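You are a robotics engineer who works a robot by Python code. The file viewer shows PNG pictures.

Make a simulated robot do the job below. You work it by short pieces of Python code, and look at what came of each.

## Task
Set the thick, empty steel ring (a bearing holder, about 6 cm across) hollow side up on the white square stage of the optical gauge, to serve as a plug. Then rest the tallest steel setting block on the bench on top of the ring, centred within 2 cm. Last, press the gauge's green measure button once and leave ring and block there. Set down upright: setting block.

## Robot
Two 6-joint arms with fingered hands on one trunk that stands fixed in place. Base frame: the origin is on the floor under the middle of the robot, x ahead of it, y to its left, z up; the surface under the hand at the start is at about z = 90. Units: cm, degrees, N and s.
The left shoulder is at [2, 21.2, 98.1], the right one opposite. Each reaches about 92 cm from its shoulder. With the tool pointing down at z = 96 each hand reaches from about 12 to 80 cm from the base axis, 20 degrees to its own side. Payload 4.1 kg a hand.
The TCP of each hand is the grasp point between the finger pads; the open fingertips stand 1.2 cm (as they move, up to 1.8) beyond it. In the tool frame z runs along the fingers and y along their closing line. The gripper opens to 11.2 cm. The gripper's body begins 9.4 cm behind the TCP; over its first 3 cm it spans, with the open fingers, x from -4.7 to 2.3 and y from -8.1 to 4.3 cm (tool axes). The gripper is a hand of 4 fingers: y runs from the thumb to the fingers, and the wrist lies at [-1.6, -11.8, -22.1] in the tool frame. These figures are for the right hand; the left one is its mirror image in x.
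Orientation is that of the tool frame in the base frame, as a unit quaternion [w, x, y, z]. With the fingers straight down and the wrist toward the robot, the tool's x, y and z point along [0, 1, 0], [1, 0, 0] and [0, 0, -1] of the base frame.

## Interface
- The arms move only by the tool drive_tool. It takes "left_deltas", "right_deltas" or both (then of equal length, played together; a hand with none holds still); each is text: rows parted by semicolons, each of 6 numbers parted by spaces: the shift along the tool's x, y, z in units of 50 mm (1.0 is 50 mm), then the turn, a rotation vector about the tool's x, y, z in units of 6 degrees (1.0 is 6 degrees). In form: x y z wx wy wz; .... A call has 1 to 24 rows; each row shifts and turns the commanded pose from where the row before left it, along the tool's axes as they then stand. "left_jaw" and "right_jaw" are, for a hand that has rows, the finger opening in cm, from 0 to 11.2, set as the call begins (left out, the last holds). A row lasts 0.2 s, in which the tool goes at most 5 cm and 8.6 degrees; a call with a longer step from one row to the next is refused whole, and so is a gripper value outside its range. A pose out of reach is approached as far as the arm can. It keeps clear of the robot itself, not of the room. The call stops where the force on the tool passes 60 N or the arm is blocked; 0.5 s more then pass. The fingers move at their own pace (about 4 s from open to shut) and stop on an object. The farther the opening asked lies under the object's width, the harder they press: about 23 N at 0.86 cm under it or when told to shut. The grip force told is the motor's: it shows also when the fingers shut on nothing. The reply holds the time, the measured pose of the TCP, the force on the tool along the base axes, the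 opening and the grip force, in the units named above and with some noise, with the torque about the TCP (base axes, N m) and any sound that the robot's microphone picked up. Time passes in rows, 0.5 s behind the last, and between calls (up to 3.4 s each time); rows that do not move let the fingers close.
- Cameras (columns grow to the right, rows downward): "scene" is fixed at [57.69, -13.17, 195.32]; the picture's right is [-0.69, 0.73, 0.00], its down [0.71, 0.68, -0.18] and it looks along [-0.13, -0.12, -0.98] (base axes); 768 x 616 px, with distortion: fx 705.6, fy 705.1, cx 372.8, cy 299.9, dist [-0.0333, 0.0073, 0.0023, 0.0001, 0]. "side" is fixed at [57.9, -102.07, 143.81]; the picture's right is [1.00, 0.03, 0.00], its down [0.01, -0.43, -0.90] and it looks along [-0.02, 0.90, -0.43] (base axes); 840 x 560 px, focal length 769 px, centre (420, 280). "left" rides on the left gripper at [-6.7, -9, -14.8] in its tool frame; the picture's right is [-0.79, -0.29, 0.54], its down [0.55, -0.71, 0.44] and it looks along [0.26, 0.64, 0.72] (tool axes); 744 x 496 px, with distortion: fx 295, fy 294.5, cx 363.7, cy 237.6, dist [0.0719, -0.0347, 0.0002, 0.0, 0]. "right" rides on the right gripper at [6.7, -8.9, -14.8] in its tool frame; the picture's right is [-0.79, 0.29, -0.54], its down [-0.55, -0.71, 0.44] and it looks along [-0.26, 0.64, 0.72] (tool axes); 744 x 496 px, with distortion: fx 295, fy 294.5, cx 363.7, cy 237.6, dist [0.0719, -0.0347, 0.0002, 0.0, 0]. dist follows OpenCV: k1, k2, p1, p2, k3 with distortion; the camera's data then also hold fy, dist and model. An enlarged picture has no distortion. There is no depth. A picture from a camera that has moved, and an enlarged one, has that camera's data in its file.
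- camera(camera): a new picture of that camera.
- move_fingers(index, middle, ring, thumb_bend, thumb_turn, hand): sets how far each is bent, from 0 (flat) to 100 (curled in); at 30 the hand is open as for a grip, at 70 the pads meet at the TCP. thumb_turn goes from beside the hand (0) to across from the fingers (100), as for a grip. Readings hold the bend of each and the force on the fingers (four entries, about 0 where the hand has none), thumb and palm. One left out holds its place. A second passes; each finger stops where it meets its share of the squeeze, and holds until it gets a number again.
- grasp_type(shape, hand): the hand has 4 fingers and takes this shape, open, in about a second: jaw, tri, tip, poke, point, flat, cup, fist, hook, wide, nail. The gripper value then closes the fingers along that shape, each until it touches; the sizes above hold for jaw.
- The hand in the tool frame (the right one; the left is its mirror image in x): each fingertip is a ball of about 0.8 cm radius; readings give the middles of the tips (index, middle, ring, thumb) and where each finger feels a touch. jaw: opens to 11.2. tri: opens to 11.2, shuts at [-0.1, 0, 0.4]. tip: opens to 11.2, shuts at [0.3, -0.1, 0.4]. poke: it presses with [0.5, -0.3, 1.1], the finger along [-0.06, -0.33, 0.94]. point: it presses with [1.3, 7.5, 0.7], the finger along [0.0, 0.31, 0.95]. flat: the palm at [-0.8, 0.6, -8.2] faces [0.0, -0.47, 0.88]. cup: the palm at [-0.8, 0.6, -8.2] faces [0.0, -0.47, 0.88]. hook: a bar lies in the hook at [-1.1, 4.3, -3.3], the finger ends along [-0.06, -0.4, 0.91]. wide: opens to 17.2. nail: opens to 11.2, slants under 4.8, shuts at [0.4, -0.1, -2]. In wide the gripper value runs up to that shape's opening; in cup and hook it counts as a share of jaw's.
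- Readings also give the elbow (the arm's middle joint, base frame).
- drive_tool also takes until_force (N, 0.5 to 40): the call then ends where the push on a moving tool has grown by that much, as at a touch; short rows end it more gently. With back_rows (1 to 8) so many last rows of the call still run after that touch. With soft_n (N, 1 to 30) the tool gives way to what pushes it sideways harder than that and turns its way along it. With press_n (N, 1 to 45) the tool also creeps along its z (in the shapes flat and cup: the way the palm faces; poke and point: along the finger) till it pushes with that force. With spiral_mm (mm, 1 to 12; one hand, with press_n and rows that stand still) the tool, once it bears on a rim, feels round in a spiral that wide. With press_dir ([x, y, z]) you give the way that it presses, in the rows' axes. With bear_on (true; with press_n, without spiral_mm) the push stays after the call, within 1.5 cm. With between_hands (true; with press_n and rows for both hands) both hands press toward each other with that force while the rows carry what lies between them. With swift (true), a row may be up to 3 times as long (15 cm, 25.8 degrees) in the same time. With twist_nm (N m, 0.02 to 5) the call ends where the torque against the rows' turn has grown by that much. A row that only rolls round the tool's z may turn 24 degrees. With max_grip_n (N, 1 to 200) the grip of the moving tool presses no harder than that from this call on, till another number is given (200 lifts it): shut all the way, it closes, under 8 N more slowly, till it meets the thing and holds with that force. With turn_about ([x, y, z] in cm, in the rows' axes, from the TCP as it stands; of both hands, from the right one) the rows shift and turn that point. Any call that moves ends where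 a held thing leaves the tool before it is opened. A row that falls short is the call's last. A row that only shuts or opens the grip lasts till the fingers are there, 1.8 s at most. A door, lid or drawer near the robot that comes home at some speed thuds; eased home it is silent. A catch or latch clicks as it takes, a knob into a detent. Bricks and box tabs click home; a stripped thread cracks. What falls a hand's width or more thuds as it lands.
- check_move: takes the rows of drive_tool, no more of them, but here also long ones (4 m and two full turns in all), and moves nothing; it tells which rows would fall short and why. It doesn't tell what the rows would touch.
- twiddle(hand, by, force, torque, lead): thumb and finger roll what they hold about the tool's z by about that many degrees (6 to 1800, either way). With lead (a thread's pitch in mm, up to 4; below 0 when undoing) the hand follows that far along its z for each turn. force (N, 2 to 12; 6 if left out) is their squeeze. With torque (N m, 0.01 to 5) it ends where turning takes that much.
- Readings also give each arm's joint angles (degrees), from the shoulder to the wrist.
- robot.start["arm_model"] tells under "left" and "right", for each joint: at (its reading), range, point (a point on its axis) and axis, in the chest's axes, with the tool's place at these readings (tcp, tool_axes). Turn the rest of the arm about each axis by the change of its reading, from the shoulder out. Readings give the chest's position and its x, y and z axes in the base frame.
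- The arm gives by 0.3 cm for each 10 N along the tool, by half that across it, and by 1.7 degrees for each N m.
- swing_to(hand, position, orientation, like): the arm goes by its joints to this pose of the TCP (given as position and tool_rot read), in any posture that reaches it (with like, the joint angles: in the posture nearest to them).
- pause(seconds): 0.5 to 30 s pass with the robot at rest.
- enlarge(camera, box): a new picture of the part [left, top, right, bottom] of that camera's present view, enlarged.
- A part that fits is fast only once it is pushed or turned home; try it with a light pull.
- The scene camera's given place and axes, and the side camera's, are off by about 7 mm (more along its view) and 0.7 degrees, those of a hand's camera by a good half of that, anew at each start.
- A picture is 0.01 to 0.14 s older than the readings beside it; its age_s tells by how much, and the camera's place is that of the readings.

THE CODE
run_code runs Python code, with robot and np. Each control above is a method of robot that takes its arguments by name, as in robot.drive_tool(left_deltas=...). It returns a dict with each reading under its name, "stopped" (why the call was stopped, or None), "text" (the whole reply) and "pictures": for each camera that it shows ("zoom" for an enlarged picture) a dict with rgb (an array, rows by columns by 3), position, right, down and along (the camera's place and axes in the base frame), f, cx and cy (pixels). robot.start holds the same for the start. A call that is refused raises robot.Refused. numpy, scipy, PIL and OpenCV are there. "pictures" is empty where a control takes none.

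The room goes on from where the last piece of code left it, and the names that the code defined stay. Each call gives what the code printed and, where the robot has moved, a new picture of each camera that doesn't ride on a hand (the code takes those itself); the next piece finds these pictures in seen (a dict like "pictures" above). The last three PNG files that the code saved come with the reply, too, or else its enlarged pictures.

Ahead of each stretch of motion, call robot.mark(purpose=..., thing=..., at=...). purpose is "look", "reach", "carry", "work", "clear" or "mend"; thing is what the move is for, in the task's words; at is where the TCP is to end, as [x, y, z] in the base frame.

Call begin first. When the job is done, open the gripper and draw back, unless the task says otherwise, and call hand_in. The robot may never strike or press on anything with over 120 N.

Request:
begin()

```text
The code runs in /workdir/runs/start0.
time: 0.0
left_position: [39.06, -3.7, 120.14]
left_tool_rot: [0.0, 0.847, 0.532, -0.001]
left_ft_force: [-0.7, 0.0, -0.1]
left_wrist_torque: [-0.01, 0.03, -0.03]
left_grip_width: 11.17
left_grasp_force: 0.1
left_shape: jaw
left_bend: [30.0, 30.0, 30.0, 30.0, 97.0]
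left_finger forces: [0.0, 0.0, 0.1, 0.0, 0.1, 0.1]
left_fingertips: [[-1.28, 6.34, 0.38], [1.14, 6.35, 0.41], [3.34, 6.3, -0.09], [0.05, -6.37, 0.27]]
left_joint angles: [-57.2, 14.7, 0.0, 88.9, -32.1, 62.7, 37.2]
left_elbow: [8.75, 23.28, 134.69]
right_position: [30.55, -34.84, 127.13]
right_tool_rot: [0.0, 0.847, 0.532, 0.0]
right_ft_force: [-0.7, 0.3, -1.2]
right_wrist_torque: [0.03, 0.02, 0.01]
right_grip_width: 11.15
right_grasp_force: 0.1
right_shape: jaw
right_bend: [30.0, 30.0, 30.0, 30.0, 97.0]
right_finger forces: [0.1, 0.1, 0.1, 0.1, 0.1, 0.1]
right_fingertips: [[1.2, 6.25, 0.47], [-1.1, 6.43, 0.47], [-3.44, 6.38, -0.06], [-0.06, -6.36, 0.23]]
right_joint angles: [-37.9, -15.9, 0.0, 92.2, -48.0, 92.9, 49.9]
right_elbow: [-3.25, -37.78, 131.32]
chest position: [-0.07, -0.12, 98.07]
chest axes: [[1.0, 0.0, 0.0], [0.0, 1.0, 0.0], [0.0, 0.0, 1.0]]
at 0 s; pictures: scene, side
```

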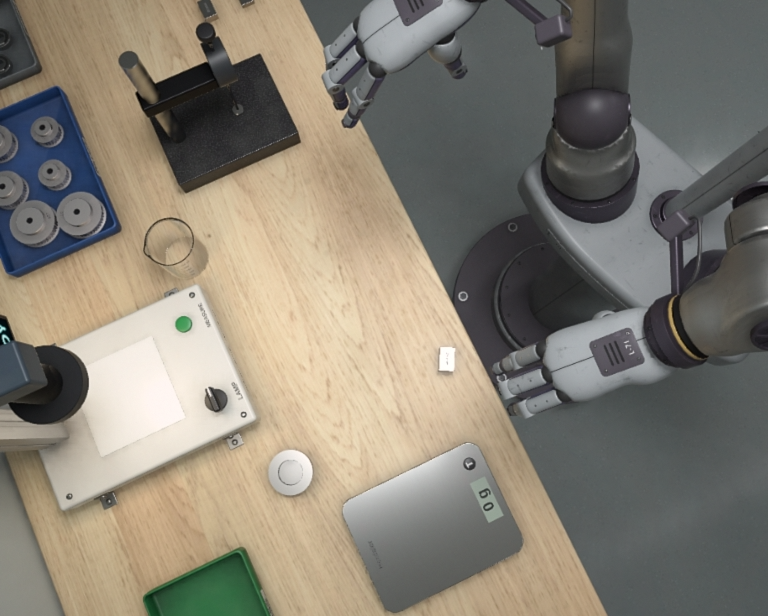

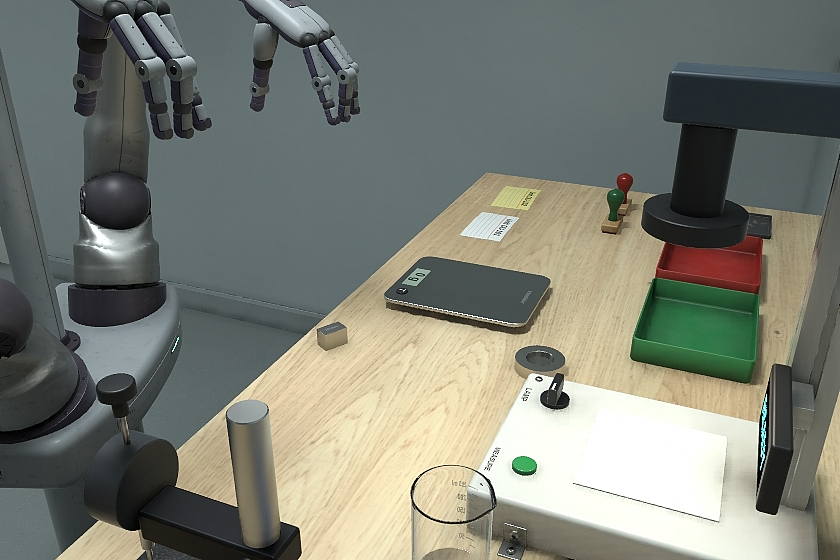

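```python
from PIL import Image
import cv2
print(robot.start.keys())
for k,v in robot.start['pictures'].items():
    print(k,{a:b for a,b in v.items() if a!='rgb'})
print(robot.start['arm_model'])
def save(p,name): Image.fromarray(np.asarray(p['rgb']).astype(np.uint8)).save(name)
r=robot.enlarge(camera='scene',box=[160,0,300,110]); save(r['pictures']['zoom'],'a.png'); print(r['text'])
r=robot.enlarge(camera='scene',box=[230,425,350,520]); save(r['pictures']['zoom'],'b.png')
r=robot.enlarge(camera='scene',box=[390,315,500,405]); save(r['pictures']['zoom'],'c.png')
print({a:b for a,b in r['pictures']['zoom'].items() if a!='rgb'})
```

```text
dict_keys(['stopped', 'text', 'time', 'left_position', 'left_tool_rot', 'left_ft_force', 'left_wrist_torque', 'left_grip_width', 'left_grasp_force', 'left_shape', 'left_bend', 'left_finger forces', 'left_fingertips', 'left_joint angles', 'left_elbow', 'right_position', 'right_tool_rot', 'right_ft_force', 'right_wrist_torque', 'right_grip_width', 'right_grasp_force', 'right_shape', 'right_bend', 'right_finger forces', 'right_fingertips', 'right_joint angles', 'right_elbow', 'chest position', 'chest axes', 'pictures', 'arm_model'])
scene {'position': array([ 57.69, -13.17, 195.32]), 'right': array([-0.6884,  0.7253,  0.    ]), 'down': array([ 0.7133,  0.677 , -0.1815]), 'along': array([-0.1316, -0.1249, -0.9834]), 'f': 705.6, 'cx': 372.8, 'cy': 299.9, 'fy': 705.1, 'dist': array([-0.0333,  0.0073,  0.0023,  0.0001,  0.    ]), 'model': 'radial', 'age_s': 0.032}
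right {'position': array([ 25.31, -25.  , 141.96]), 'right': array([-0.087 , -0.8383,  0.5382]), 'down': array([-0.8794, -0.1892, -0.4369]), 'along': array([ 0.4681, -0.5113, -0.7208]), 'f': 295.0, 'cx': 363.7, 'cy': 237.6, 'fy': 294.5, 'dist': array([ 0.0719, -0.0347,  0.0002,  0.    ,  0.    ]), 'model': 'radial', 'age_s': 0.032}
left {'position': array([ 28.19,  -5.84, 134.92]), 'right': array([-0.6008, -0.5902, -0.5392]), 'down': array([-0.4006,  0.8059, -0.4358]), 'along': array([ 0.6918, -0.0458, -0.7206]), 'f': 295.0, 'cx': 363.7, 'cy': 237.6, 'fy': 294.5, 'dist': array([ 0.0719, -0.0347,  0.0002,  0.    ,  0.    ]), 'model': 'radial', 'age_s': 0.042}
side {'position': array([  57.9 , -102.07,  143.81]), 'right': array([0.9996, 0.0268, 0.    ]), 'down': array([ 0.0116, -0.4318, -0.9019]), 'along': array([-0.0242,  0.9016, -0.4319]), 'f': 769.3, 'cx': 420.0, 'cy': 280.0, 'age_s': 0.018}
{'left': {'at': [-57.24, 14.67, 0.0, 88.9, -32.07, 62.68, 37.17], 'range': [[-129.0, 129.0], [-84.0, 118.0], [0.0, 0.0], [2.0, 147.0], [-164.0, 164.0], [-115.0, 115.0], [-172.0, 172.0]], 'point': [[2.0, 15.66, -15.14], [2.0, 21.19, 0.0], [3.53, 22.66, 10.96], [9.0, 23.0, 36.69], [14.19, 15.92, 40.8], [29.11, 2.91, 44.22], [32.91, 1.08, 38.63]], 'axis': [[0.0, 0.3429, 0.9394], [0.8409, 0.5083, -0.1856], [0.0, 0.0, 0.0], [0.8409, 0.5083, -0.1856], [-0.5261, 0.8483, -0.06], [0.78, 0.5094, 0.3635], [-0.5426, 0.2611, 0.7984]], 'slides': [False, False, False, False, False, False, False], 'tcp': [39.06, -3.71, 22.09], 'tool_axes': [[0.4331, 0.9013, -0.0004], [0.9014, -0.4331, 0.0004], [0.0002, -0.0006, -1.0]]}, 'right': {'at': [-37.92, -15.91, 0.0, 92.17, -48.04, 92.93, 49.93], 'range': [[-129.0, 129.0], [-84.0, 118.0], [0.0, 0.0], [2.0, 147.0], [-164.0, 164.0], [-115.0, 115.0], [-172.0, 172.0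]], 'point': [[2.0, -15.66, -15.14], [2.0, -21.19, 0.0], [-0.41, -26.64, 9.44], [-3.29, -37.68, 33.15], [2.91, -35.08, 40.13], [19.24, -31.22, 51.17], [23.04, -33.04, 45.58]], 'axis': [[0.0, 0.3429, -0.9394], [-0.6145, 0.7411, 0.2705], [0.0, 0.0, 0.0], [-0.6145, 0.7411, 0.2705], [0.7663, 0.4793, 0.4278], [-0.2716, 0.8451, -0.4604], [0.5423, -0.2608, -0.7987]], 'slides': [False, False, False, False, False, False, False], 'tcp': [30.61, -34.85, 29.04], 'tool_axes': [[0.4336, 0.9011, 0.0001], [0.9011, -0.4336, -0.0001], [-0.0001, 0.0001, -1.0]]}}
5.41 times; it has an f, cx and cy of its own
{'position': array([ 57.69, -13.17, 195.32]), 'right': array([-0.6884,  0.7253,  0.    ]), 'down': array([ 0.7133,  0.677 , -0.1815]), 'along': array([-0.1316, -0.1249, -0.9834]), 'f': 4811.4, 'cx': -108.7, 'cy': -102.9, 'age_s': 0.032}
at 0 s; pictures: a.png, b.png, c.png
```

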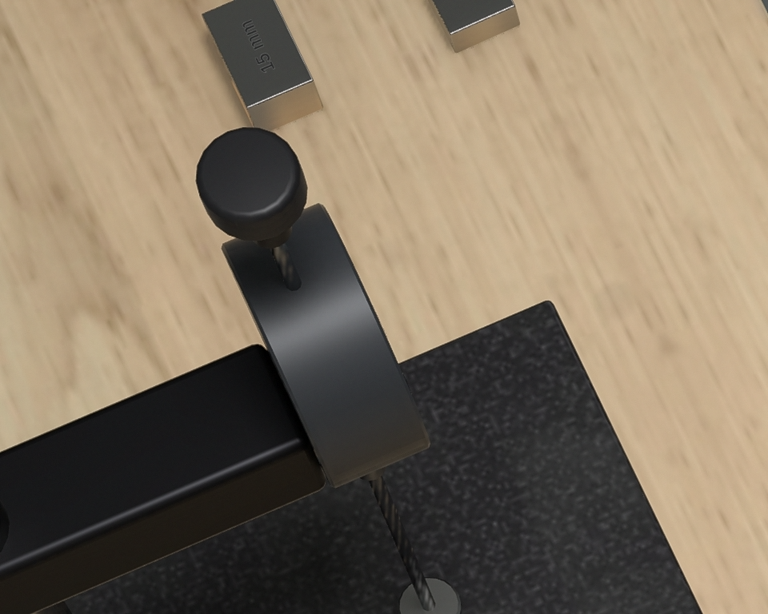

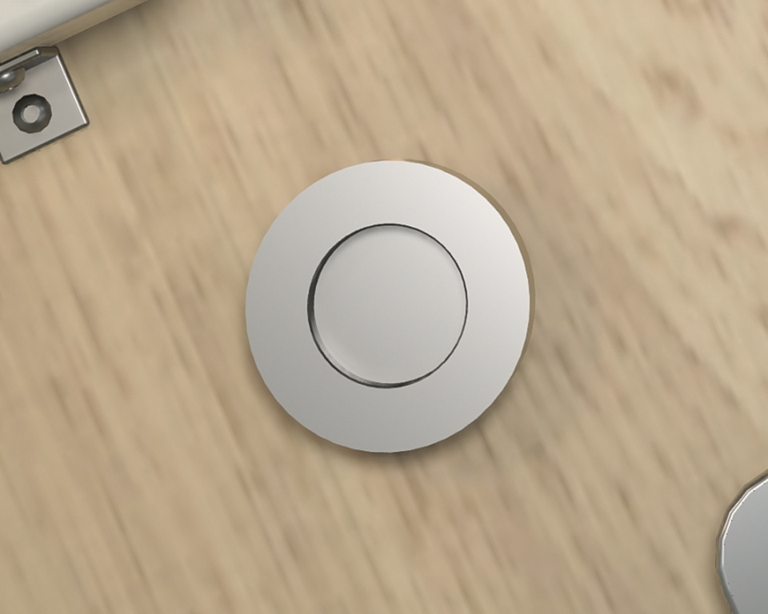

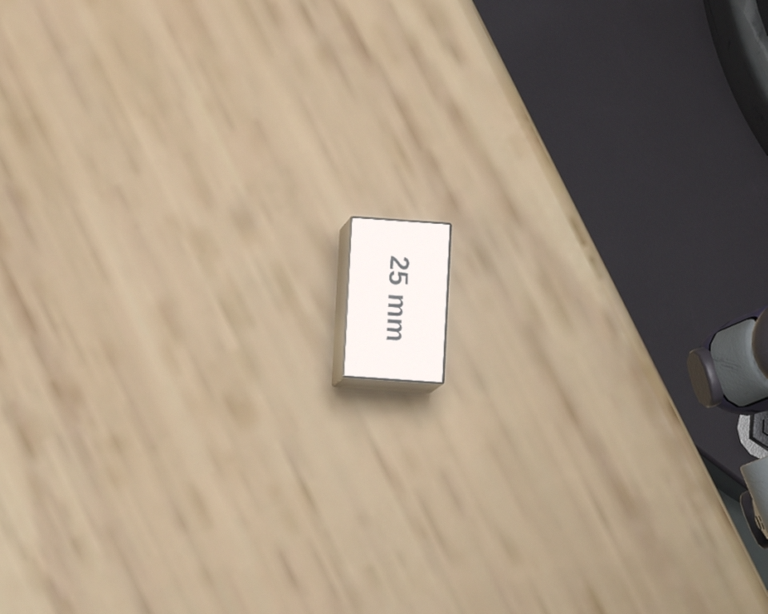

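```python
r=robot.camera(camera='right'); pr=r['pictures']['right']; save(pr,'a.png')
r=robot.camera(camera='left'); pl=r['pictures']['left']; save(pl,'b.png')
r=robot.enlarge(camera='side',box=[470,320,610,420]); zs_ring=r['pictures']['zoom']; save(zs_ring,'c.png')
```

```text
at 0 s; pictures: a.png, b.png, c.png
```

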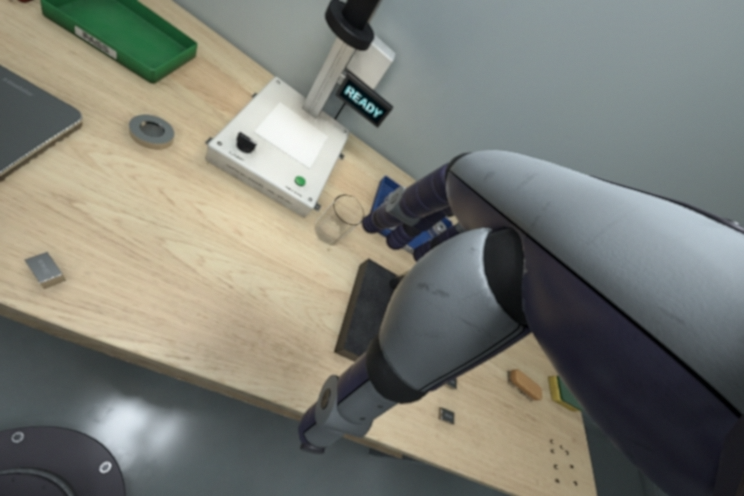

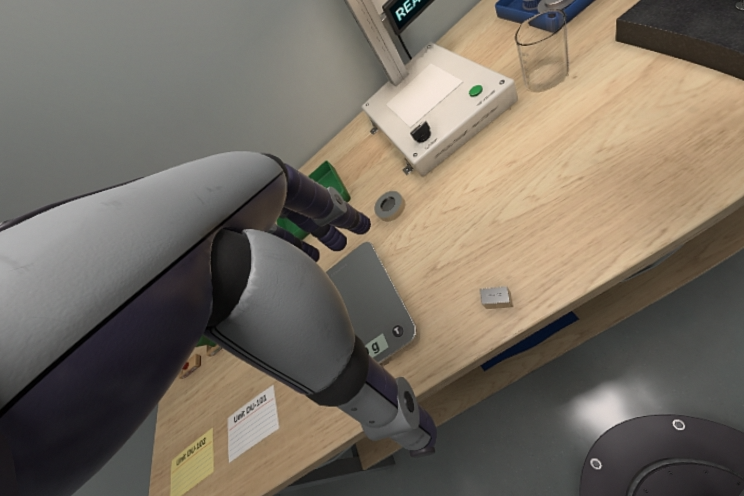

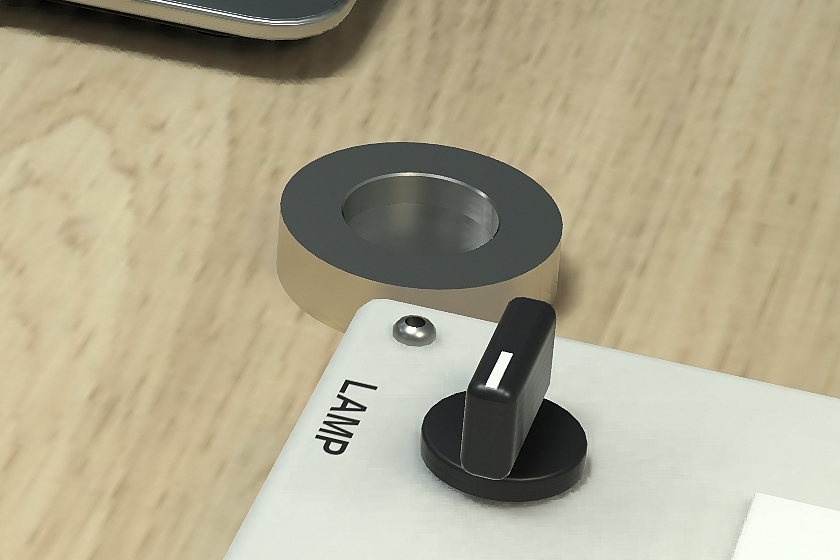

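```python
r=robot.enlarge(camera='right',box=[400,360,520,440]); z1=r['pictures']['zoom']; save(z1,'a.png')
r=robot.enlarge(camera='right',box=[400,330,640,495]); z2=r['pictures']['zoom']; save(z2,'b.png')
r=robot.enlarge(camera='side',box=[270,290,410,385]); zs_blk=r['pictures']['zoom']; save(zs_blk,'c.png')
```

```text
at 0 s; pictures: a.png, b.png, c.png
```

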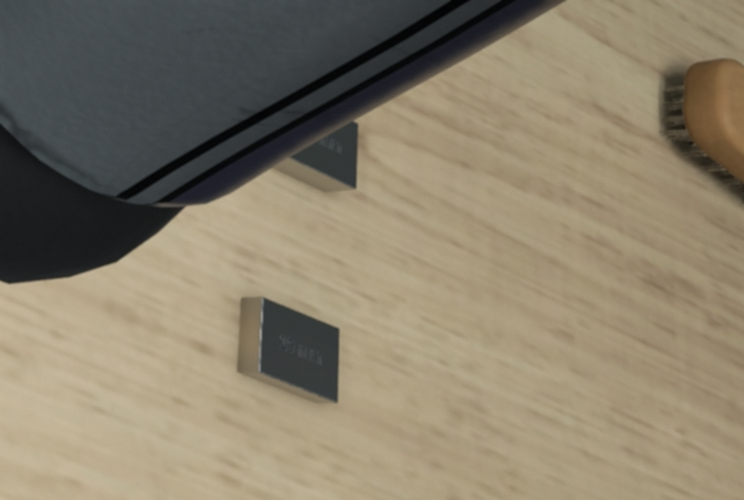

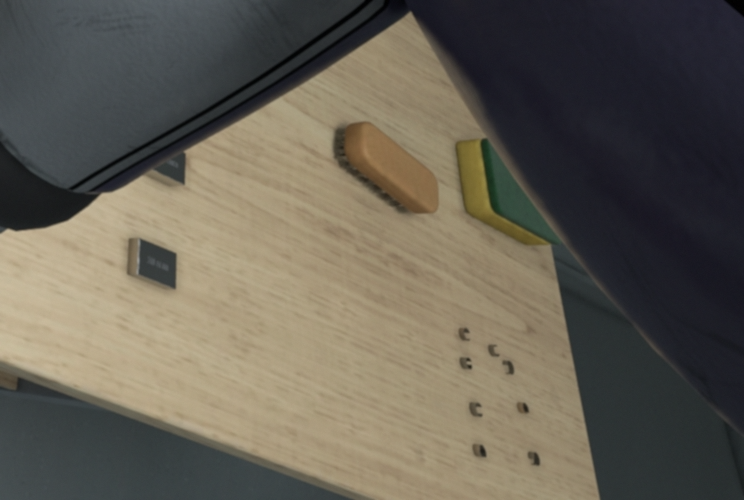

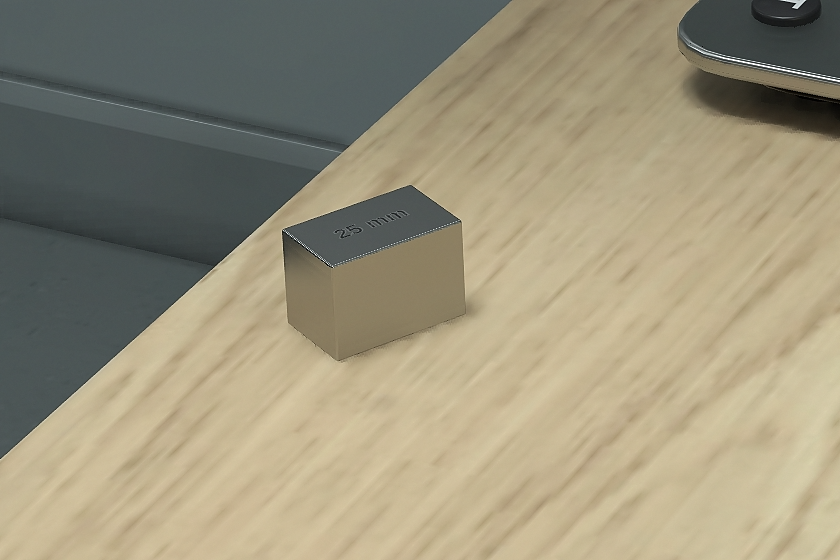

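```python
from scipy.spatial.transform import Rotation as Rot
def ray(p,u,v):
    fx=p['f']; fy=p.get('fy',fx)
    if 'dist' in p and p['dist'] is not None:
        K=np.array([[fx,0,p['cx']],[0,fy,p['cy']],[0,0,1.]])
        x,y=cv2.undistortPoints(np.array([[[u,v]]],float),K,np.array(p['dist'],float))[0,0]
    else: x,y=(u-p['cx'])/fx,(v-p['cy'])/fy
    d=x*np.array(p['right'])+y*np.array(p['down'])+np.array(p['along'])
    return np.array(p['position'],float),d/np.linalg.norm(d)
def onz(p,u,v,z):
    o,d=ray(p,u,v); return o+d*(z-o[2])/d[2]
def tri(*obs):
    A=np.zeros((3,3));b=np.zeros(3);rs=[]
    for p,u,v in obs:
        o,d=ray(p,u,v);M=np.eye(3)-np.outer(d,d);A+=M;b+=M@o;rs.append((o,M))
    X=np.linalg.solve(A,b)
    return X.round(2),[round(float(np.linalg.norm(M@(X-o))),2) for o,M in rs]
def proj(p,X):
    X=np.atleast_2d(np.array(X,float))-p['position']
    x=X@p['right']/(X@p['along']);y=X@p['down']/(X@p['along'])
    if 'dist' in p and p['dist'] is not None:
        k1,k2,p1,p2,k3=p['dist'];r2=x*x+y*y;s=1+k1*r2+k2*r2**2+k3*r2**3
        x,y=x*s+2*p1*x*y+p2*(r2+2*x*x),y*s+p1*(r2+2*y*y)+2*p2*x*y
    return np.c_[p['f']*x+p['cx'],p.get('fy',p['f'])*y+p['cy']]
def zoom(cam,box,name=None):
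    z=robot.enlarge(camera=cam,box=[int(b) for b in box])['pictures']['zoom']
    if name: save(z,name)
    return z
zt_ring=zoom('scene',[230,425,350,520]); zt_blk=zoom('scene',[390,315,500,405])
zt_g=zoom('scene',[0,270,300,520],'a.png')
zs_g=zoom('side',[440,330,840,560],'b.png')
zr_g=zoom('right',[180,0,450,230],'c.png')
```

```text
at 0 s; pictures: a.png, b.png, c.png
```

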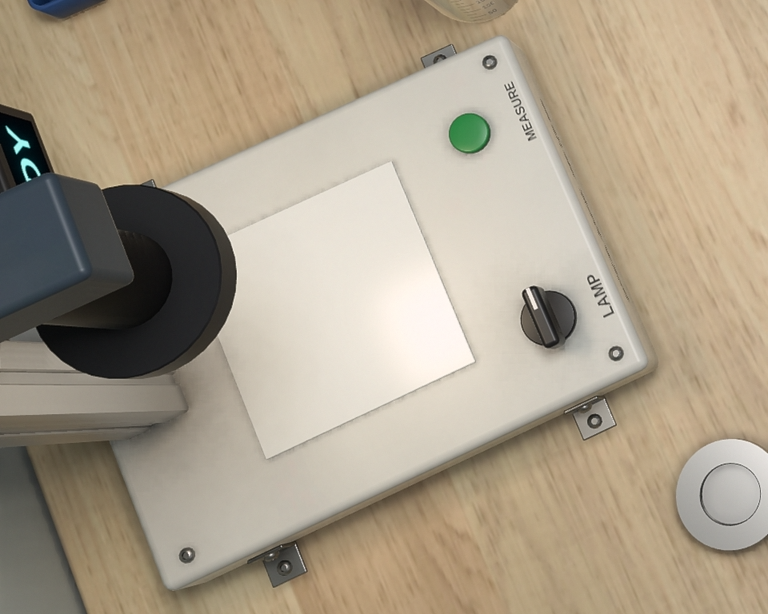

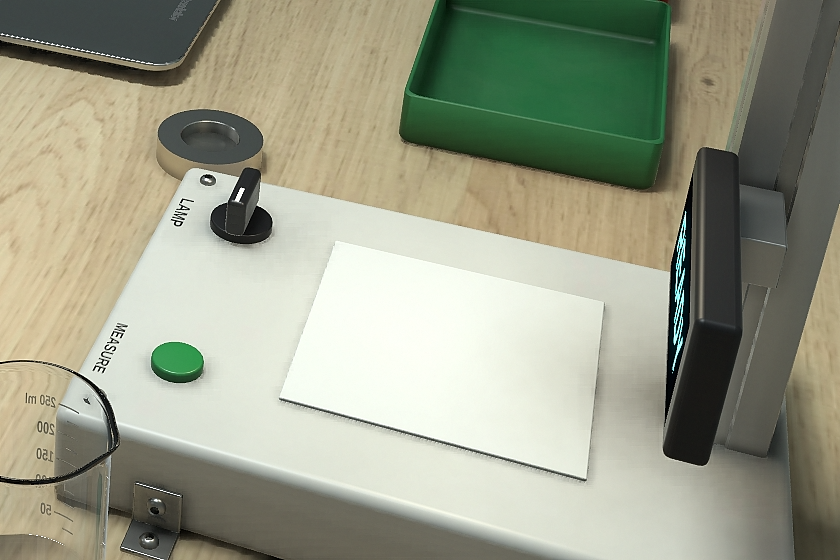

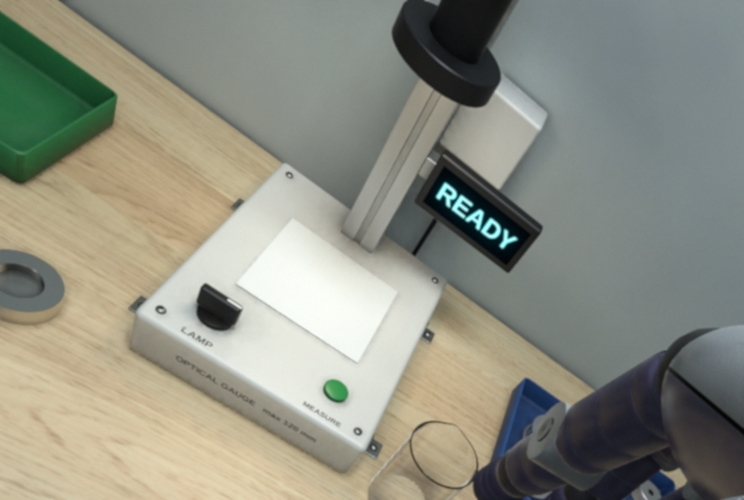

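```python
np.set_printoptions(precision=2,suppress=True,linewidth=160)
S=robot.start['pictures']
zl_g=zoom('left',[340,20,560,200],'a.png')
zl_rb=zoom('left',[350,170,540,320],'b.png')
zr_rb=zoom('right',[0,100,260,300],'c.png')
F={
'stage_near_right':[(zt_g,392,162),(zs_g,280,398),(zr_g,358,361)],
'stage_near_left':[(zt_g,474,361),(zs_g,336,241),(zr_g,237,285)],
'stage_far_left':[(zt_g,267,458),(zs_g,604,301),(zr_g,294,219)],
'stage_far_right':[(zs_g,587,477),(zr_g,397,293)],
'button':[(zt_g,469,132),(zs_g,177,358),(zr_g,336,389)],
'screw_nl':[(zt_g,616,353),(zs_g,208,178),(zr_g,161,309)],
'ring':[(zt_ring,388,306),(zs_ring,421,213)],
'b1':[(zt_blk,351,217),(zs_blk,332,266)],
'b2':[(zt_blk,451,224),(zs_blk,283,229)],
'b3':[(zt_blk,443,383),(zs_blk,411,185)],
'b4':[(zt_blk,344,376),(zs_blk,461,221)],
}
for k,v in F.items():
    print(k,tri(*v), tri(*v[:2]))
```

```text
stage_near_right (array([ 70.19, -45.27,  95.71]), [0.4, 0.49, 0.2]) (array([ 70.25, -45.15,  95.71]), [0.43, 0.43])
stage_near_left (array([ 74.78, -33.4 ,  95.68]), [0.32, 0.59, 0.33]) (array([ 74.86, -33.33,  95.9 ]), [0.43, 0.43])
stage_far_left (array([ 86.68, -38.13,  95.76]), [0.45, 0.61, 0.3]) (array([ 86.76, -37.99,  95.87]), [0.51, 0.51])
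stage_far_right (array([ 82.32, -50.1 ,  95.67]), [0.43, 0.43]) (array([ 82.32, -50.1 ,  95.67]), [0.43, 0.43])
button (array([ 65.8 , -43.06,  95.98]), [0.33, 0.53, 0.23]) (array([ 65.88, -43.02,  96.13]), [0.42, 0.42])
screw_nl (array([ 68.89, -27.73,  95.76]), [0.35, 0.59, 0.28]) (array([ 68.97, -27.74,  95.99]), [0.46, 0.46])
ring (array([ 70.49, -17.59,  92.48]), [0.45, 0.45]) (array([ 70.49, -17.59,  92.48]), [0.45, 0.45])
b1 (array([ 42.7 , -14.22,  93.56]), [0.34, 0.34]) (array([ 42.7 , -14.22,  93.56]), [0.34, 0.34])
b2 (array([ 41.36, -12.58,  93.57]), [0.34, 0.34]) (array([ 41.36, -12.58,  93.57]), [0.34, 0.34])
b3 (array([ 43.98, -10.44,  93.57]), [0.36, 0.36]) (array([ 43.98, -10.44,  93.57]), [0.36, 0.36])
b4 (array([ 45.32, -12.06,  93.53]), [0.37, 0.37]) (array([ 45.32, -12.06,  93.53]), [0.37, 0.37])
at 0 s; pictures: a.png, b.png, c.png
```

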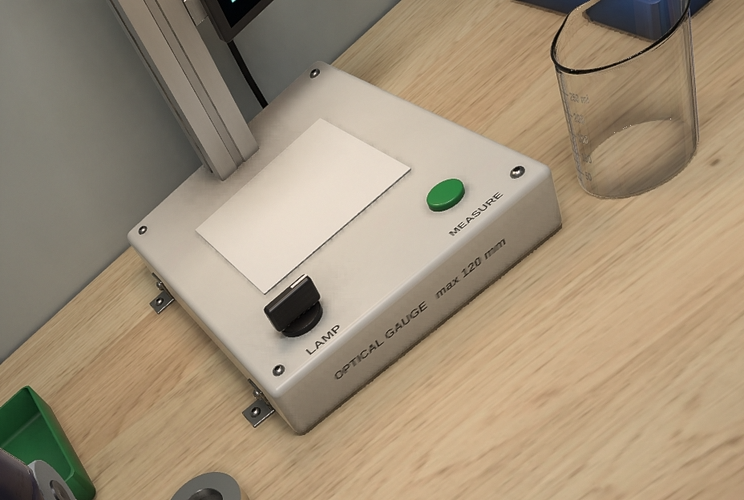

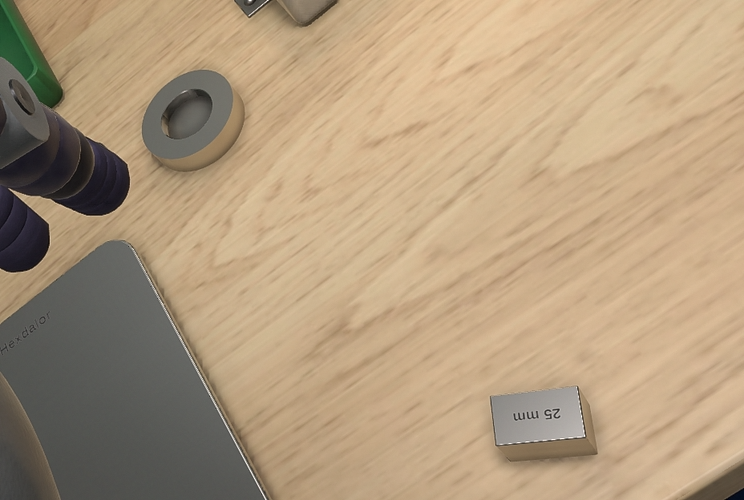

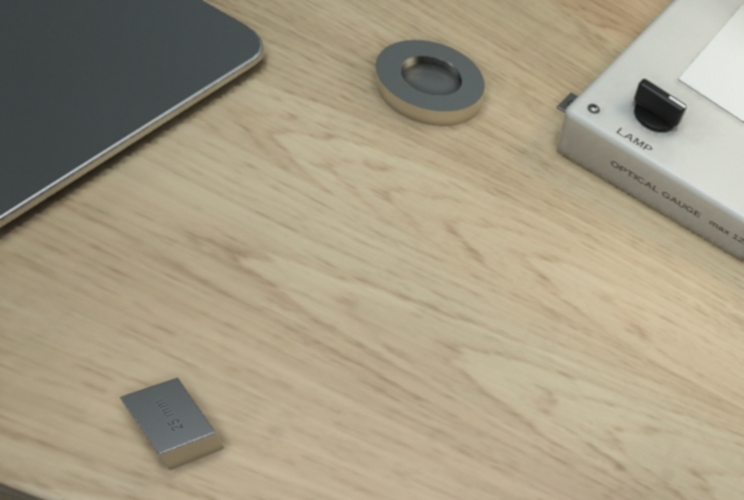

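```python
from scipy.optimize import least_squares
for z,c in [(zt_g,'scene'),(zt_ring,'scene'),(zt_blk,'scene'),(zs_g,'side'),(zs_ring,'side'),(zs_blk,'side'),(zr_g,'right'),(zr_rb,'right'),(zl_g,'left'),(zl_rb,'left'),(z1,'right'),(z2,'right')]: z['cam']=c
def Rq(q): return Rot.from_quat([q[1],q[2],q[3],q[0]]).as_matrix()
st=robot.start
tips={h:np.array(st[h+'_position'])+np.array(st[h+'_fingertips'])@Rq(st[h+'_tool_rot']).T for h in ('left','right')}
def mark(p,pts,name,col=(255,0,0),rad=3):
    im=np.ascontiguousarray(np.asarray(p['rgb']).astype(np.uint8)).copy()
    for u,v in proj(p,pts): cv2.circle(im,(int(round(u)),int(round(v))),rad,col,1)
    Image.fromarray(im).save(name)
zs_h=zoom('side',[60,20,380,180]); zs_h['cam']='side'; mark(zs_h,np.r_[tips['left'],tips['right']],'a.png')
zs_o=zoom('side',[560,40,840,280],'b.png'); zs_o['cam']='side'
zt_h=zoom('scene',[300,20,490,150]); zt_h['cam']='scene'; mark(zt_h,tips['right'],'c.png')
```

```text
at 0 s; pictures: a.png, b.png, c.png
```

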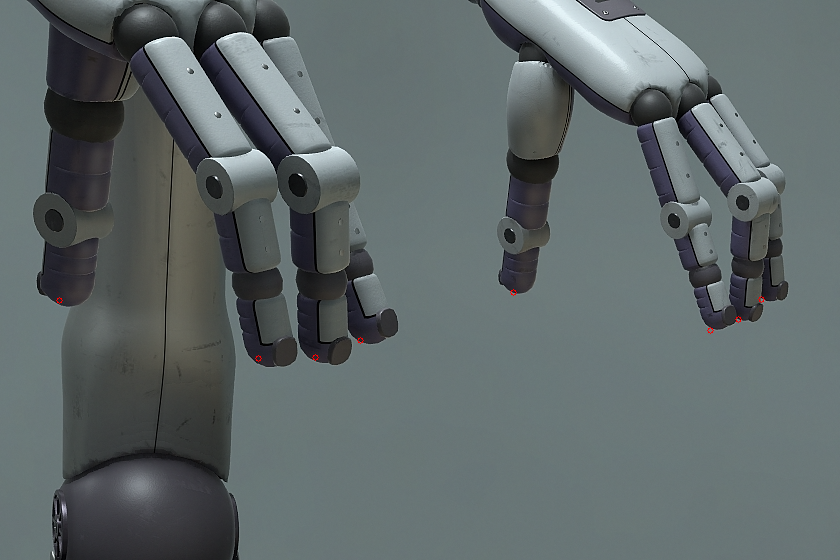

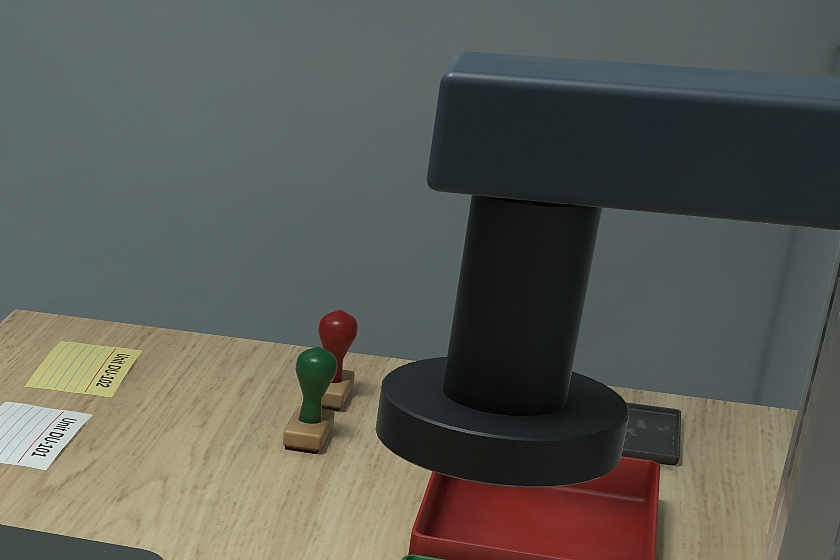

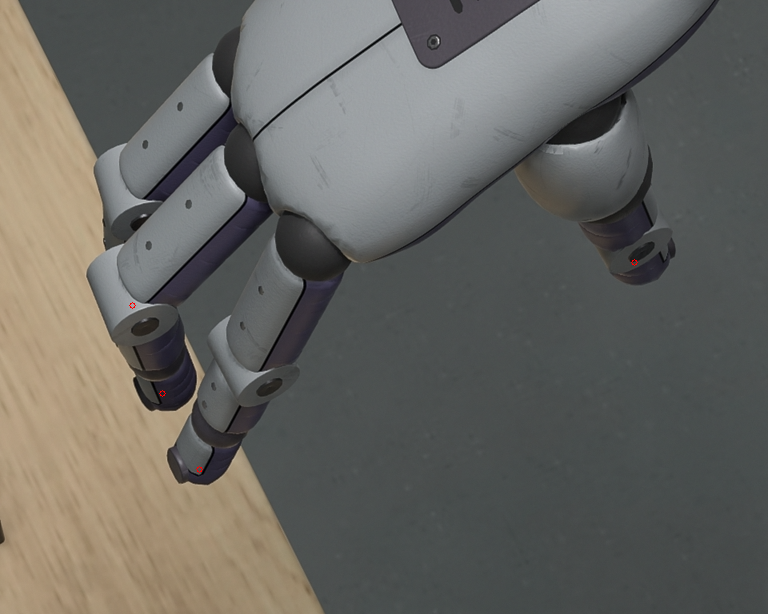

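```python
print(proj(zt_h,tips['right'])); print(proj(zs_h,np.r_[tips['left'],tips['right']]))
F={
's_nr':[(zt_g,392,162),(zs_g,280,398),(zr_g,358,361),(zl_g,411,169)],
's_nl':[(zt_g,474,361),(zs_g,336,241),(zr_g,237,285),(zl_g,266,292)],
's_fl':[(zt_g,267,458),(zs_g,604,301),(zr_g,294,219),(zl_g,196,230)],
's_fr':[(zs_g,587,477),(zr_g,397,293),(zl_g,322,118)],
'button':[(zt_g,469,132),(zs_g,177,358),(zr_g,336,389),(zl_g,445,193)],
'screw_nl':[(zt_g,616,353),(zs_g,208,178),(zr_g,161,309),(zl_g,278,370)],
'screw_nr':[(zt_g,489.5,62),(zr_g,358,431),(zl_g,518,171.5)],
'screw_fl':[(zt_g,186.5,555),(zr_g,289.5,175),(zl_g,142.5,230)],
'ring':[(zt_ring,388,306),(zs_ring,421,213),(zl_rb,187,114),(zr_rb,431,75)],
'b1':[(zt_blk,351,217),(zs_blk,332,266),(zl_rb,578,386),(zr_rb,215,432)],
'b2':[(zt_blk,451,224),(zs_blk,283,229),(zl_rb,585,437),(zr_rb,159,454)],
'b3':[(zt_blk,443,383),(zs_blk,411,185),(zl_rb,496,446),(zr_rb,121,397)],
'b4':[(zt_blk,344,376),(zs_blk,461,221),(zl_rb,490,396),(zr_rb,178,378)],
'b1b':[(zs_blk,338,360),(zl_rb,590,404),(zr_rb,222,447)],
'b2b':[(zs_blk,288,322),(zl_rb,597,454),(zr_rb,167,469)],
}
known=[(zs_h,69,281,tips['right'][3]),(zs_h,265,342,tips['right'][2]),(zs_h,321,341,tips['right'][1]),(zs_h,370,323,tips['right'][0]),
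(zs_h,519,277,tips['left'][3]),(zs_h,715,314,tips['left'][0]),(zs_h,744,305,tips['left'][1]),
(zt_h,641,257,tips['right'][3]),(zt_h,168,385,tips['right'][1]),(zt_h,203,458,tips['right'][0])]
cams=['scene','side','left','right']
def corr(p,c):
    # c: 3 shift (cam axes), 3 rot (cam axes, rad)
    q=dict(p); A=np.c_[p['right'],p['down'],p['along']]
    A2=A@Rot.from_rotvec(c[3:]).as_matrix()
    q['position']=np.array(p['position'])+A@c[:3]; q['right'],q['down'],q['along']=A2.T
    return q
def fit(F,known,extra=None):
    names=list(F)
    x0=np.r_[np.zeros(24),np.concatenate([tri(*F[n])[0] for n in names])]
    def res(x):
        C={c:x[6*i:6*i+6] for i,c in enumerate(cams)}; P={n:x[24+3*i:27+3*i] for i,n in enumerate(names)}
        out=[]
        for c in cams:
            k=1 if c in('scene','side') else .55
            out+=list(C[c][:3]/(k*np.array([.4,.4,.7])))+list(C[c][3:]/(k*np.radians(.42)))
        for n in names:
            for p,u,v in F[n]:
                q=corr(p,C[p['cam']]); d=np.linalg.norm(P[n]-q['position'])
                out+=list((proj(q,P[n])[0]-[u,v])*d/q['f']/0.05)
        for p,u,v,X in known:
            q=corr(p,C[p['cam']]); d=np.linalg.norm(X-q['position'])
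            out+=list((proj(q,X)[0]-[u,v])*d/q['f']/0.2)
        for a,b in [('s_nr','s_nl'),('s_nr','s_fl'),('s_nr','s_fr'),('screw_nl','screw_nr'),('screw_nl','screw_fl')]: out.append((P[a][2]-P[b][2])/.02)
        for a in('b1','b2'): out+=list((P[a]-P[a+'b']-[0,0,2.5])/.02)
        if extra: out+=extra(P)
        return np.array(out)
    s=least_squares(res,x0); x=s.x
    return {c:x[6*i:6*i+6] for i,c in enumerate(cams)},{n:x[24+3*i:27+3*i] for i,n in enumerate(names)},s
C,P,s=fit(F,known)
print(2*s.cost,len(s.fun)-len(s.x))
for c in cams: print(c,C[c][:3],np.degrees(C[c][3:]))
for n in P: print(n,P[n])
cc=lambda p: corr(p,C[p['cam']])
zr=P['ring'][2]
print('ring OD',np.linalg.norm(onz(cc(zt_ring),246,306,zr)-onz(cc(zt_ring),529,306,zr)),np.linalg.norm(onz(cc(zt_ring),388,160,zr)-onz(cc(zt_ring),388,452,zr)))
print('ring ID',np.linalg.norm(onz(cc(zt_ring),307,306,zr)-onz(cc(zt_ring),468,306,zr)),np.linalg.norm(onz(cc(zt_ring),388,223,zr)-onz(cc(zt_ring),388,388,zr)))
print([np.linalg.norm(P[a]-P[b]) for a,b in [('b1','b2'),('b2','b3'),('b3','b4'),('b4','b1')]])
print('light ring top',tri((cc(zs_o),505,400),(cc(zt_g),128,281)))
print('head corner',tri((cc(zs_o),445,78),(cc(zt_g),50,178)))
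print('knob top',tri((cc(zs_g),238,196),(cc(zt_g),532,299),(cc(zl_g),303,283)))
```

```text
[[199.27 468.62]
 [161.92 393.32]
 [131.55 304.74]
 [634.21 262.02]]
[[710.22 329.53]
 [737.97 319.11]
 [760.83 299.22]
 [513.36 292.41]
 [359.85 340.43]
 [314.91 357.29]
 [258.33 357.96]
 [ 59.1  299.91]]
90.26454260088514 96
scene [-0.12  0.22 -0.72] [-0.09 -0.01  0.05]
side [-0.1   0.15 -0.02] [-0.36 -0.15  0.1 ]
left [-0.07 -0.03  0.42] [ 0.48 -0.21 -0.  ]
right [-0.03  0.02  0.5 ] [ 0.23 -0.27 -0.09]
s_nr [ 70.45 -45.31  95.1 ]
s_nl [ 75.07 -33.38  95.1 ]
s_fl [ 87.11 -38.04  95.1 ]
s_fr [ 82.41 -50.03  95.1 ]
button [ 66.04 -43.1   95.41]
screw_nl [ 69.17 -27.66  95.08]
screw_nr [ 62.26 -45.42  95.08]
screw_fl [ 93.91 -37.33  95.07]
ring [ 70.7  -17.39  91.46]
b1 [ 42.55 -13.99  92.49]
b2 [ 41.19 -12.32  92.48]
b3 [ 43.86 -10.17  92.41]
b4 [ 45.21 -11.82  92.41]
b1b [ 42.55 -13.98  90.  ]
b2b [ 41.19 -12.29  89.99]
ring OD 6.396307683499791 6.423344653261416
ring ID 3.6388888232934424 3.629691183997975
[np.float64(2.15203945695946), np.float64(3.4250183831391925), np.float64(2.1306082839530367), np.float64(3.4347994745113404)]
light ring top (array([ 78.87, -41.63, 120.77]), [0.1, 0.1])
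head corner (array([ 75.09, -42.26, 132.17]), [0.02, 0.02])
knob top (array([ 69.95, -32.99,  97.44]), [0.06, 0.09, 0.11])
at 0 s; pictures: none, as the robot has not moved
```

```python
AM=robot.start['arm_model']; CH=np.array([0,0,98.1])
def fk(q,h='right',pts=False):
    m=AM[h]; R=np.eye(3); t=np.zeros(3); J=[]
    for i in range(7):
        a=np.array(m['axis'][i]); p=np.array(m['point'][i])
        J.append(R@p+t+CH)
        if np.linalg.norm(a)<.5: continue
        Ri=Rot.from_rotvec(a/np.linalg.norm(a)*np.radians(q[i]-m['at'][i])).as_matrix()
        t=R@(p-Ri@p)+t; R=R@Ri
    X=R@np.array(m['tcp'])+t+CH; RR=R@np.array(m['tool_axes']).T
    return (X,RR,np.array(J)) if pts else (X,RR)
def ik(X,R,q0=None,h='right'):
    m=AM[h]; idx=[0,1,3,4,5,6]; q0=np.array(m['at'] if q0 is None else q0,float)
    lo=np.array(m['range'])[idx,0]; hi=np.array(m['range'])[idx,1]
    def res(x):
        q=np.zeros(7);q[idx]=x; a,b=fk(q,h)
        return np.r_[a-X,30*Rot.from_matrix(b@R.T).as_rotvec()]
    s=least_squares(res,np.clip(q0[idx],lo+.01,hi-.01),bounds=(lo,hi)); q=np.zeros(7);q[idx]=s.x
    return q,float(np.linalg.norm(s.fun))
R0=np.array([[0,1,0],[1,0,0],[0,0,-1.]]).T
def ori(yaw,pitch=0,roll=0):
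    # yaw of the closing line; pitch>0: fingers point forward; roll about closing line
    return Rot.from_euler('z',yaw,degrees=True).as_matrix()@Rot.from_euler('y',-pitch,degrees=True).as_matrix()@Rot.from_euler('x',roll,degrees=True).as_matrix()@R0
SC=np.mean([P[k] for k in('s_nr','s_nl','s_fl','s_fr')],0); print('stage',SC)
SH=np.array([2,-21.19,98.1])
for e in (2,8,14,20,26,32,40):
    q=np.array(AM['right']['at']);q[3]=e; print(e,np.linalg.norm(fk(q,pts=True)[2][5]-SH))
u=(SC-SH);u[2]=0;u/=np.linalg.norm(u)
for off in (0,1,2):
  for pitch,roll in ((0,0),(6,0),(6,8),(6,-8),(6,15),(6,25),(10,0),(15,0),(20,0)):
    best=min([(np.linalg.norm(SC-off*u+[0,0,2.0]+ori(y,pitch,roll)@[-1.6,-11.8,-22.1]-SH),y) for y in range(-80,40,2)])
    q,e=ik(SC-off*u+[0,0,2.0],ori(best[1],pitch,roll)); print(off,pitch,roll,np.round(best,1),q.round(0),round(e,2))
zoom('side',[500,335,580,390],'a.png')
```

```text
stage [ 78.76 -41.69  95.1 ]
2 65.80176576156602
8 66.30940070874853
14 66.63879894885284
20 66.78900569784908
26 66.75958591061924
32 66.55062477938009
40 65.99384449277224
0 0 0 [ 70.8 -22. ] [  3.  63.   0.  20. -33.  56.  20.] 3.26
0 6 0 [ 68.2 -22. ] [  3.  63.   0.  21. -35.  52.  22.] 1.28
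0 6 8 [ 67.5 -34. ] [  4.  63.   0.  21. -37.  52.  37.] 0.68
0 6 -8 [68.3 -8. ] [  3.  63.   0.  20. -31.  51.   4.] 1.36
0 6 15 [ 66.4 -42. ] [  4.  59.   0.  33. -41.  46.  52.] 0.0
0 6 25 [ 64.3 -54. ] [  6.  50.   0.  57. -61.  33.  89.] 0.0
0 10 0 [ 66.6 -20. ] [  4.  63.   0.  21. -34.  49.  19.] 0.01
0 15 0 [ 64.6 -20. ] [  5.  51.   0.  53. -55.  29.  44.] 0.0
0 20 0 [ 62.7 -20. ] [  8.  47.   0.  67. -85.  20.  73.] 0.0
1 0 0 [ 69.8 -22. ] [  3.  63.   0.  20. -33.  57.  20.] 2.52
1 6 0 [ 67.3 -22. ] [  3.  63.   0.  21. -34.  53.  21.] 0.54
1 6 8 [ 66.6 -34. ] [  4.  60.   0.  27. -38.  51.  39.] 0.0
1 6 -8 [67.3 -8. ] [  3.  63.   0.  20. -30.  52.   3.] 0.61
1 6 15 [ 65.4 -42. ] [  4.  53.   0.  45. -47.  41.  59.] 0.0
1 6 25 [ 63.3 -54. ] [  6.  48.   0.  63. -66.  32.  94.] 0.0
1 10 0 [ 65.6 -20. ] [  4.  54.   0.  42. -42.  39.  30.] 0.0
1 15 0 [ 63.7 -20. ] [  6.  48.   0.  60. -61.  26.  51.] 0.0
1 20 0 [ 61.8 -20. ] [  9.  45.   0.  72. -92.  19.  80.] 0.0
2 0 0 [ 68.9 -22. ] [  3.  62.   0.  20. -32.  59.  20.] 1.78
2 6 0 [ 66.3 -22. ] [  3.  58.   0.  32. -37.  49.  25.] 0.0
2 6 8 [ 65.6 -34. ] [  4.  54.   0.  43. -44.  44.  47.] 0.0
2 6 -8 [66.3 -8. ] [  3.  59.   0.  29. -32.  49.   6.] 0.0
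2 6 15 [ 64.5 -42. ] [  5.  50.   0.  53. -51.  38.  64.] 0.0
2 6 25 [ 62.3 -54. ] [  6.  45.   0.  68. -71.  30.  99.] 0.0
2 10 0 [ 64.7 -20. ] [  4.  51.   0.  51. -46.  35.  35.] 0.0
2 15 0 [ 62.7 -20. ] [  6.  46.   0.  66. -67.  24.  57.] 0.0
2 20 0 [ 60.8 -20. ] [ 10.  43.   0.  76. -98.  19.  86.] 0.0
at 0 s; pictures: a.png
```

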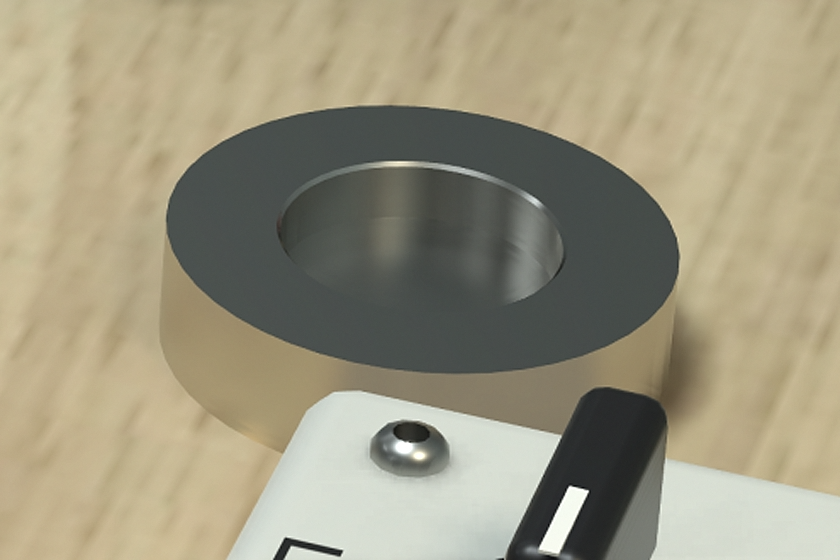

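```python
for k in S: S[k]['cam']=k
def ortho(p,xr=(0,130),yr=(-130,80),z=90,res=3.2):
    xs=np.arange(xr[1],xr[0],-1/res); ys=np.arange(yr[1],yr[0],-1/res)
    X,Y=np.meshgrid(xs,ys,indexing='ij'); W=np.c_[X.ravel(),Y.ravel(),np.full(X.size,z)]
    uv=proj(p,W); D=W-p['position']; bad=(D@p['along'])<0.5*np.linalg.norm(D,axis=1); uv[bad]=-10
    uv=uv.reshape(*X.shape,2).astype(np.float32)
    return cv2.remap(np.asarray(p['rgb']).astype(np.uint8),uv[...,0],uv[...,1],cv2.INTER_LINEAR)
o=[ortho(cc(S[k])) for k in cams]
Image.fromarray(np.vstack([np.hstack(o[:2]),np.hstack(o[2:])])).save('a.png')
def circ(c,r,n=48): t=np.linspace(0,2*np.pi,n,endpoint=False); return np.array(c)+r*np.c_[np.cos(t),np.sin(t),0*t]
z=zoom('side',[500,335,580,390]); z['cam']='side'
mark(cc(z),np.r_[circ(P['ring'],3.2),circ(P['ring']-[0,0,1.7],3.2),circ(P['ring'],1.75),circ(P['ring']-[0,0,1.1],1.75)],'b.png',rad=2)
zoom('scene',[0,0,200,290],'c.png')
```

```text
at 0 s; pictures: a.png, b.png, c.png
```

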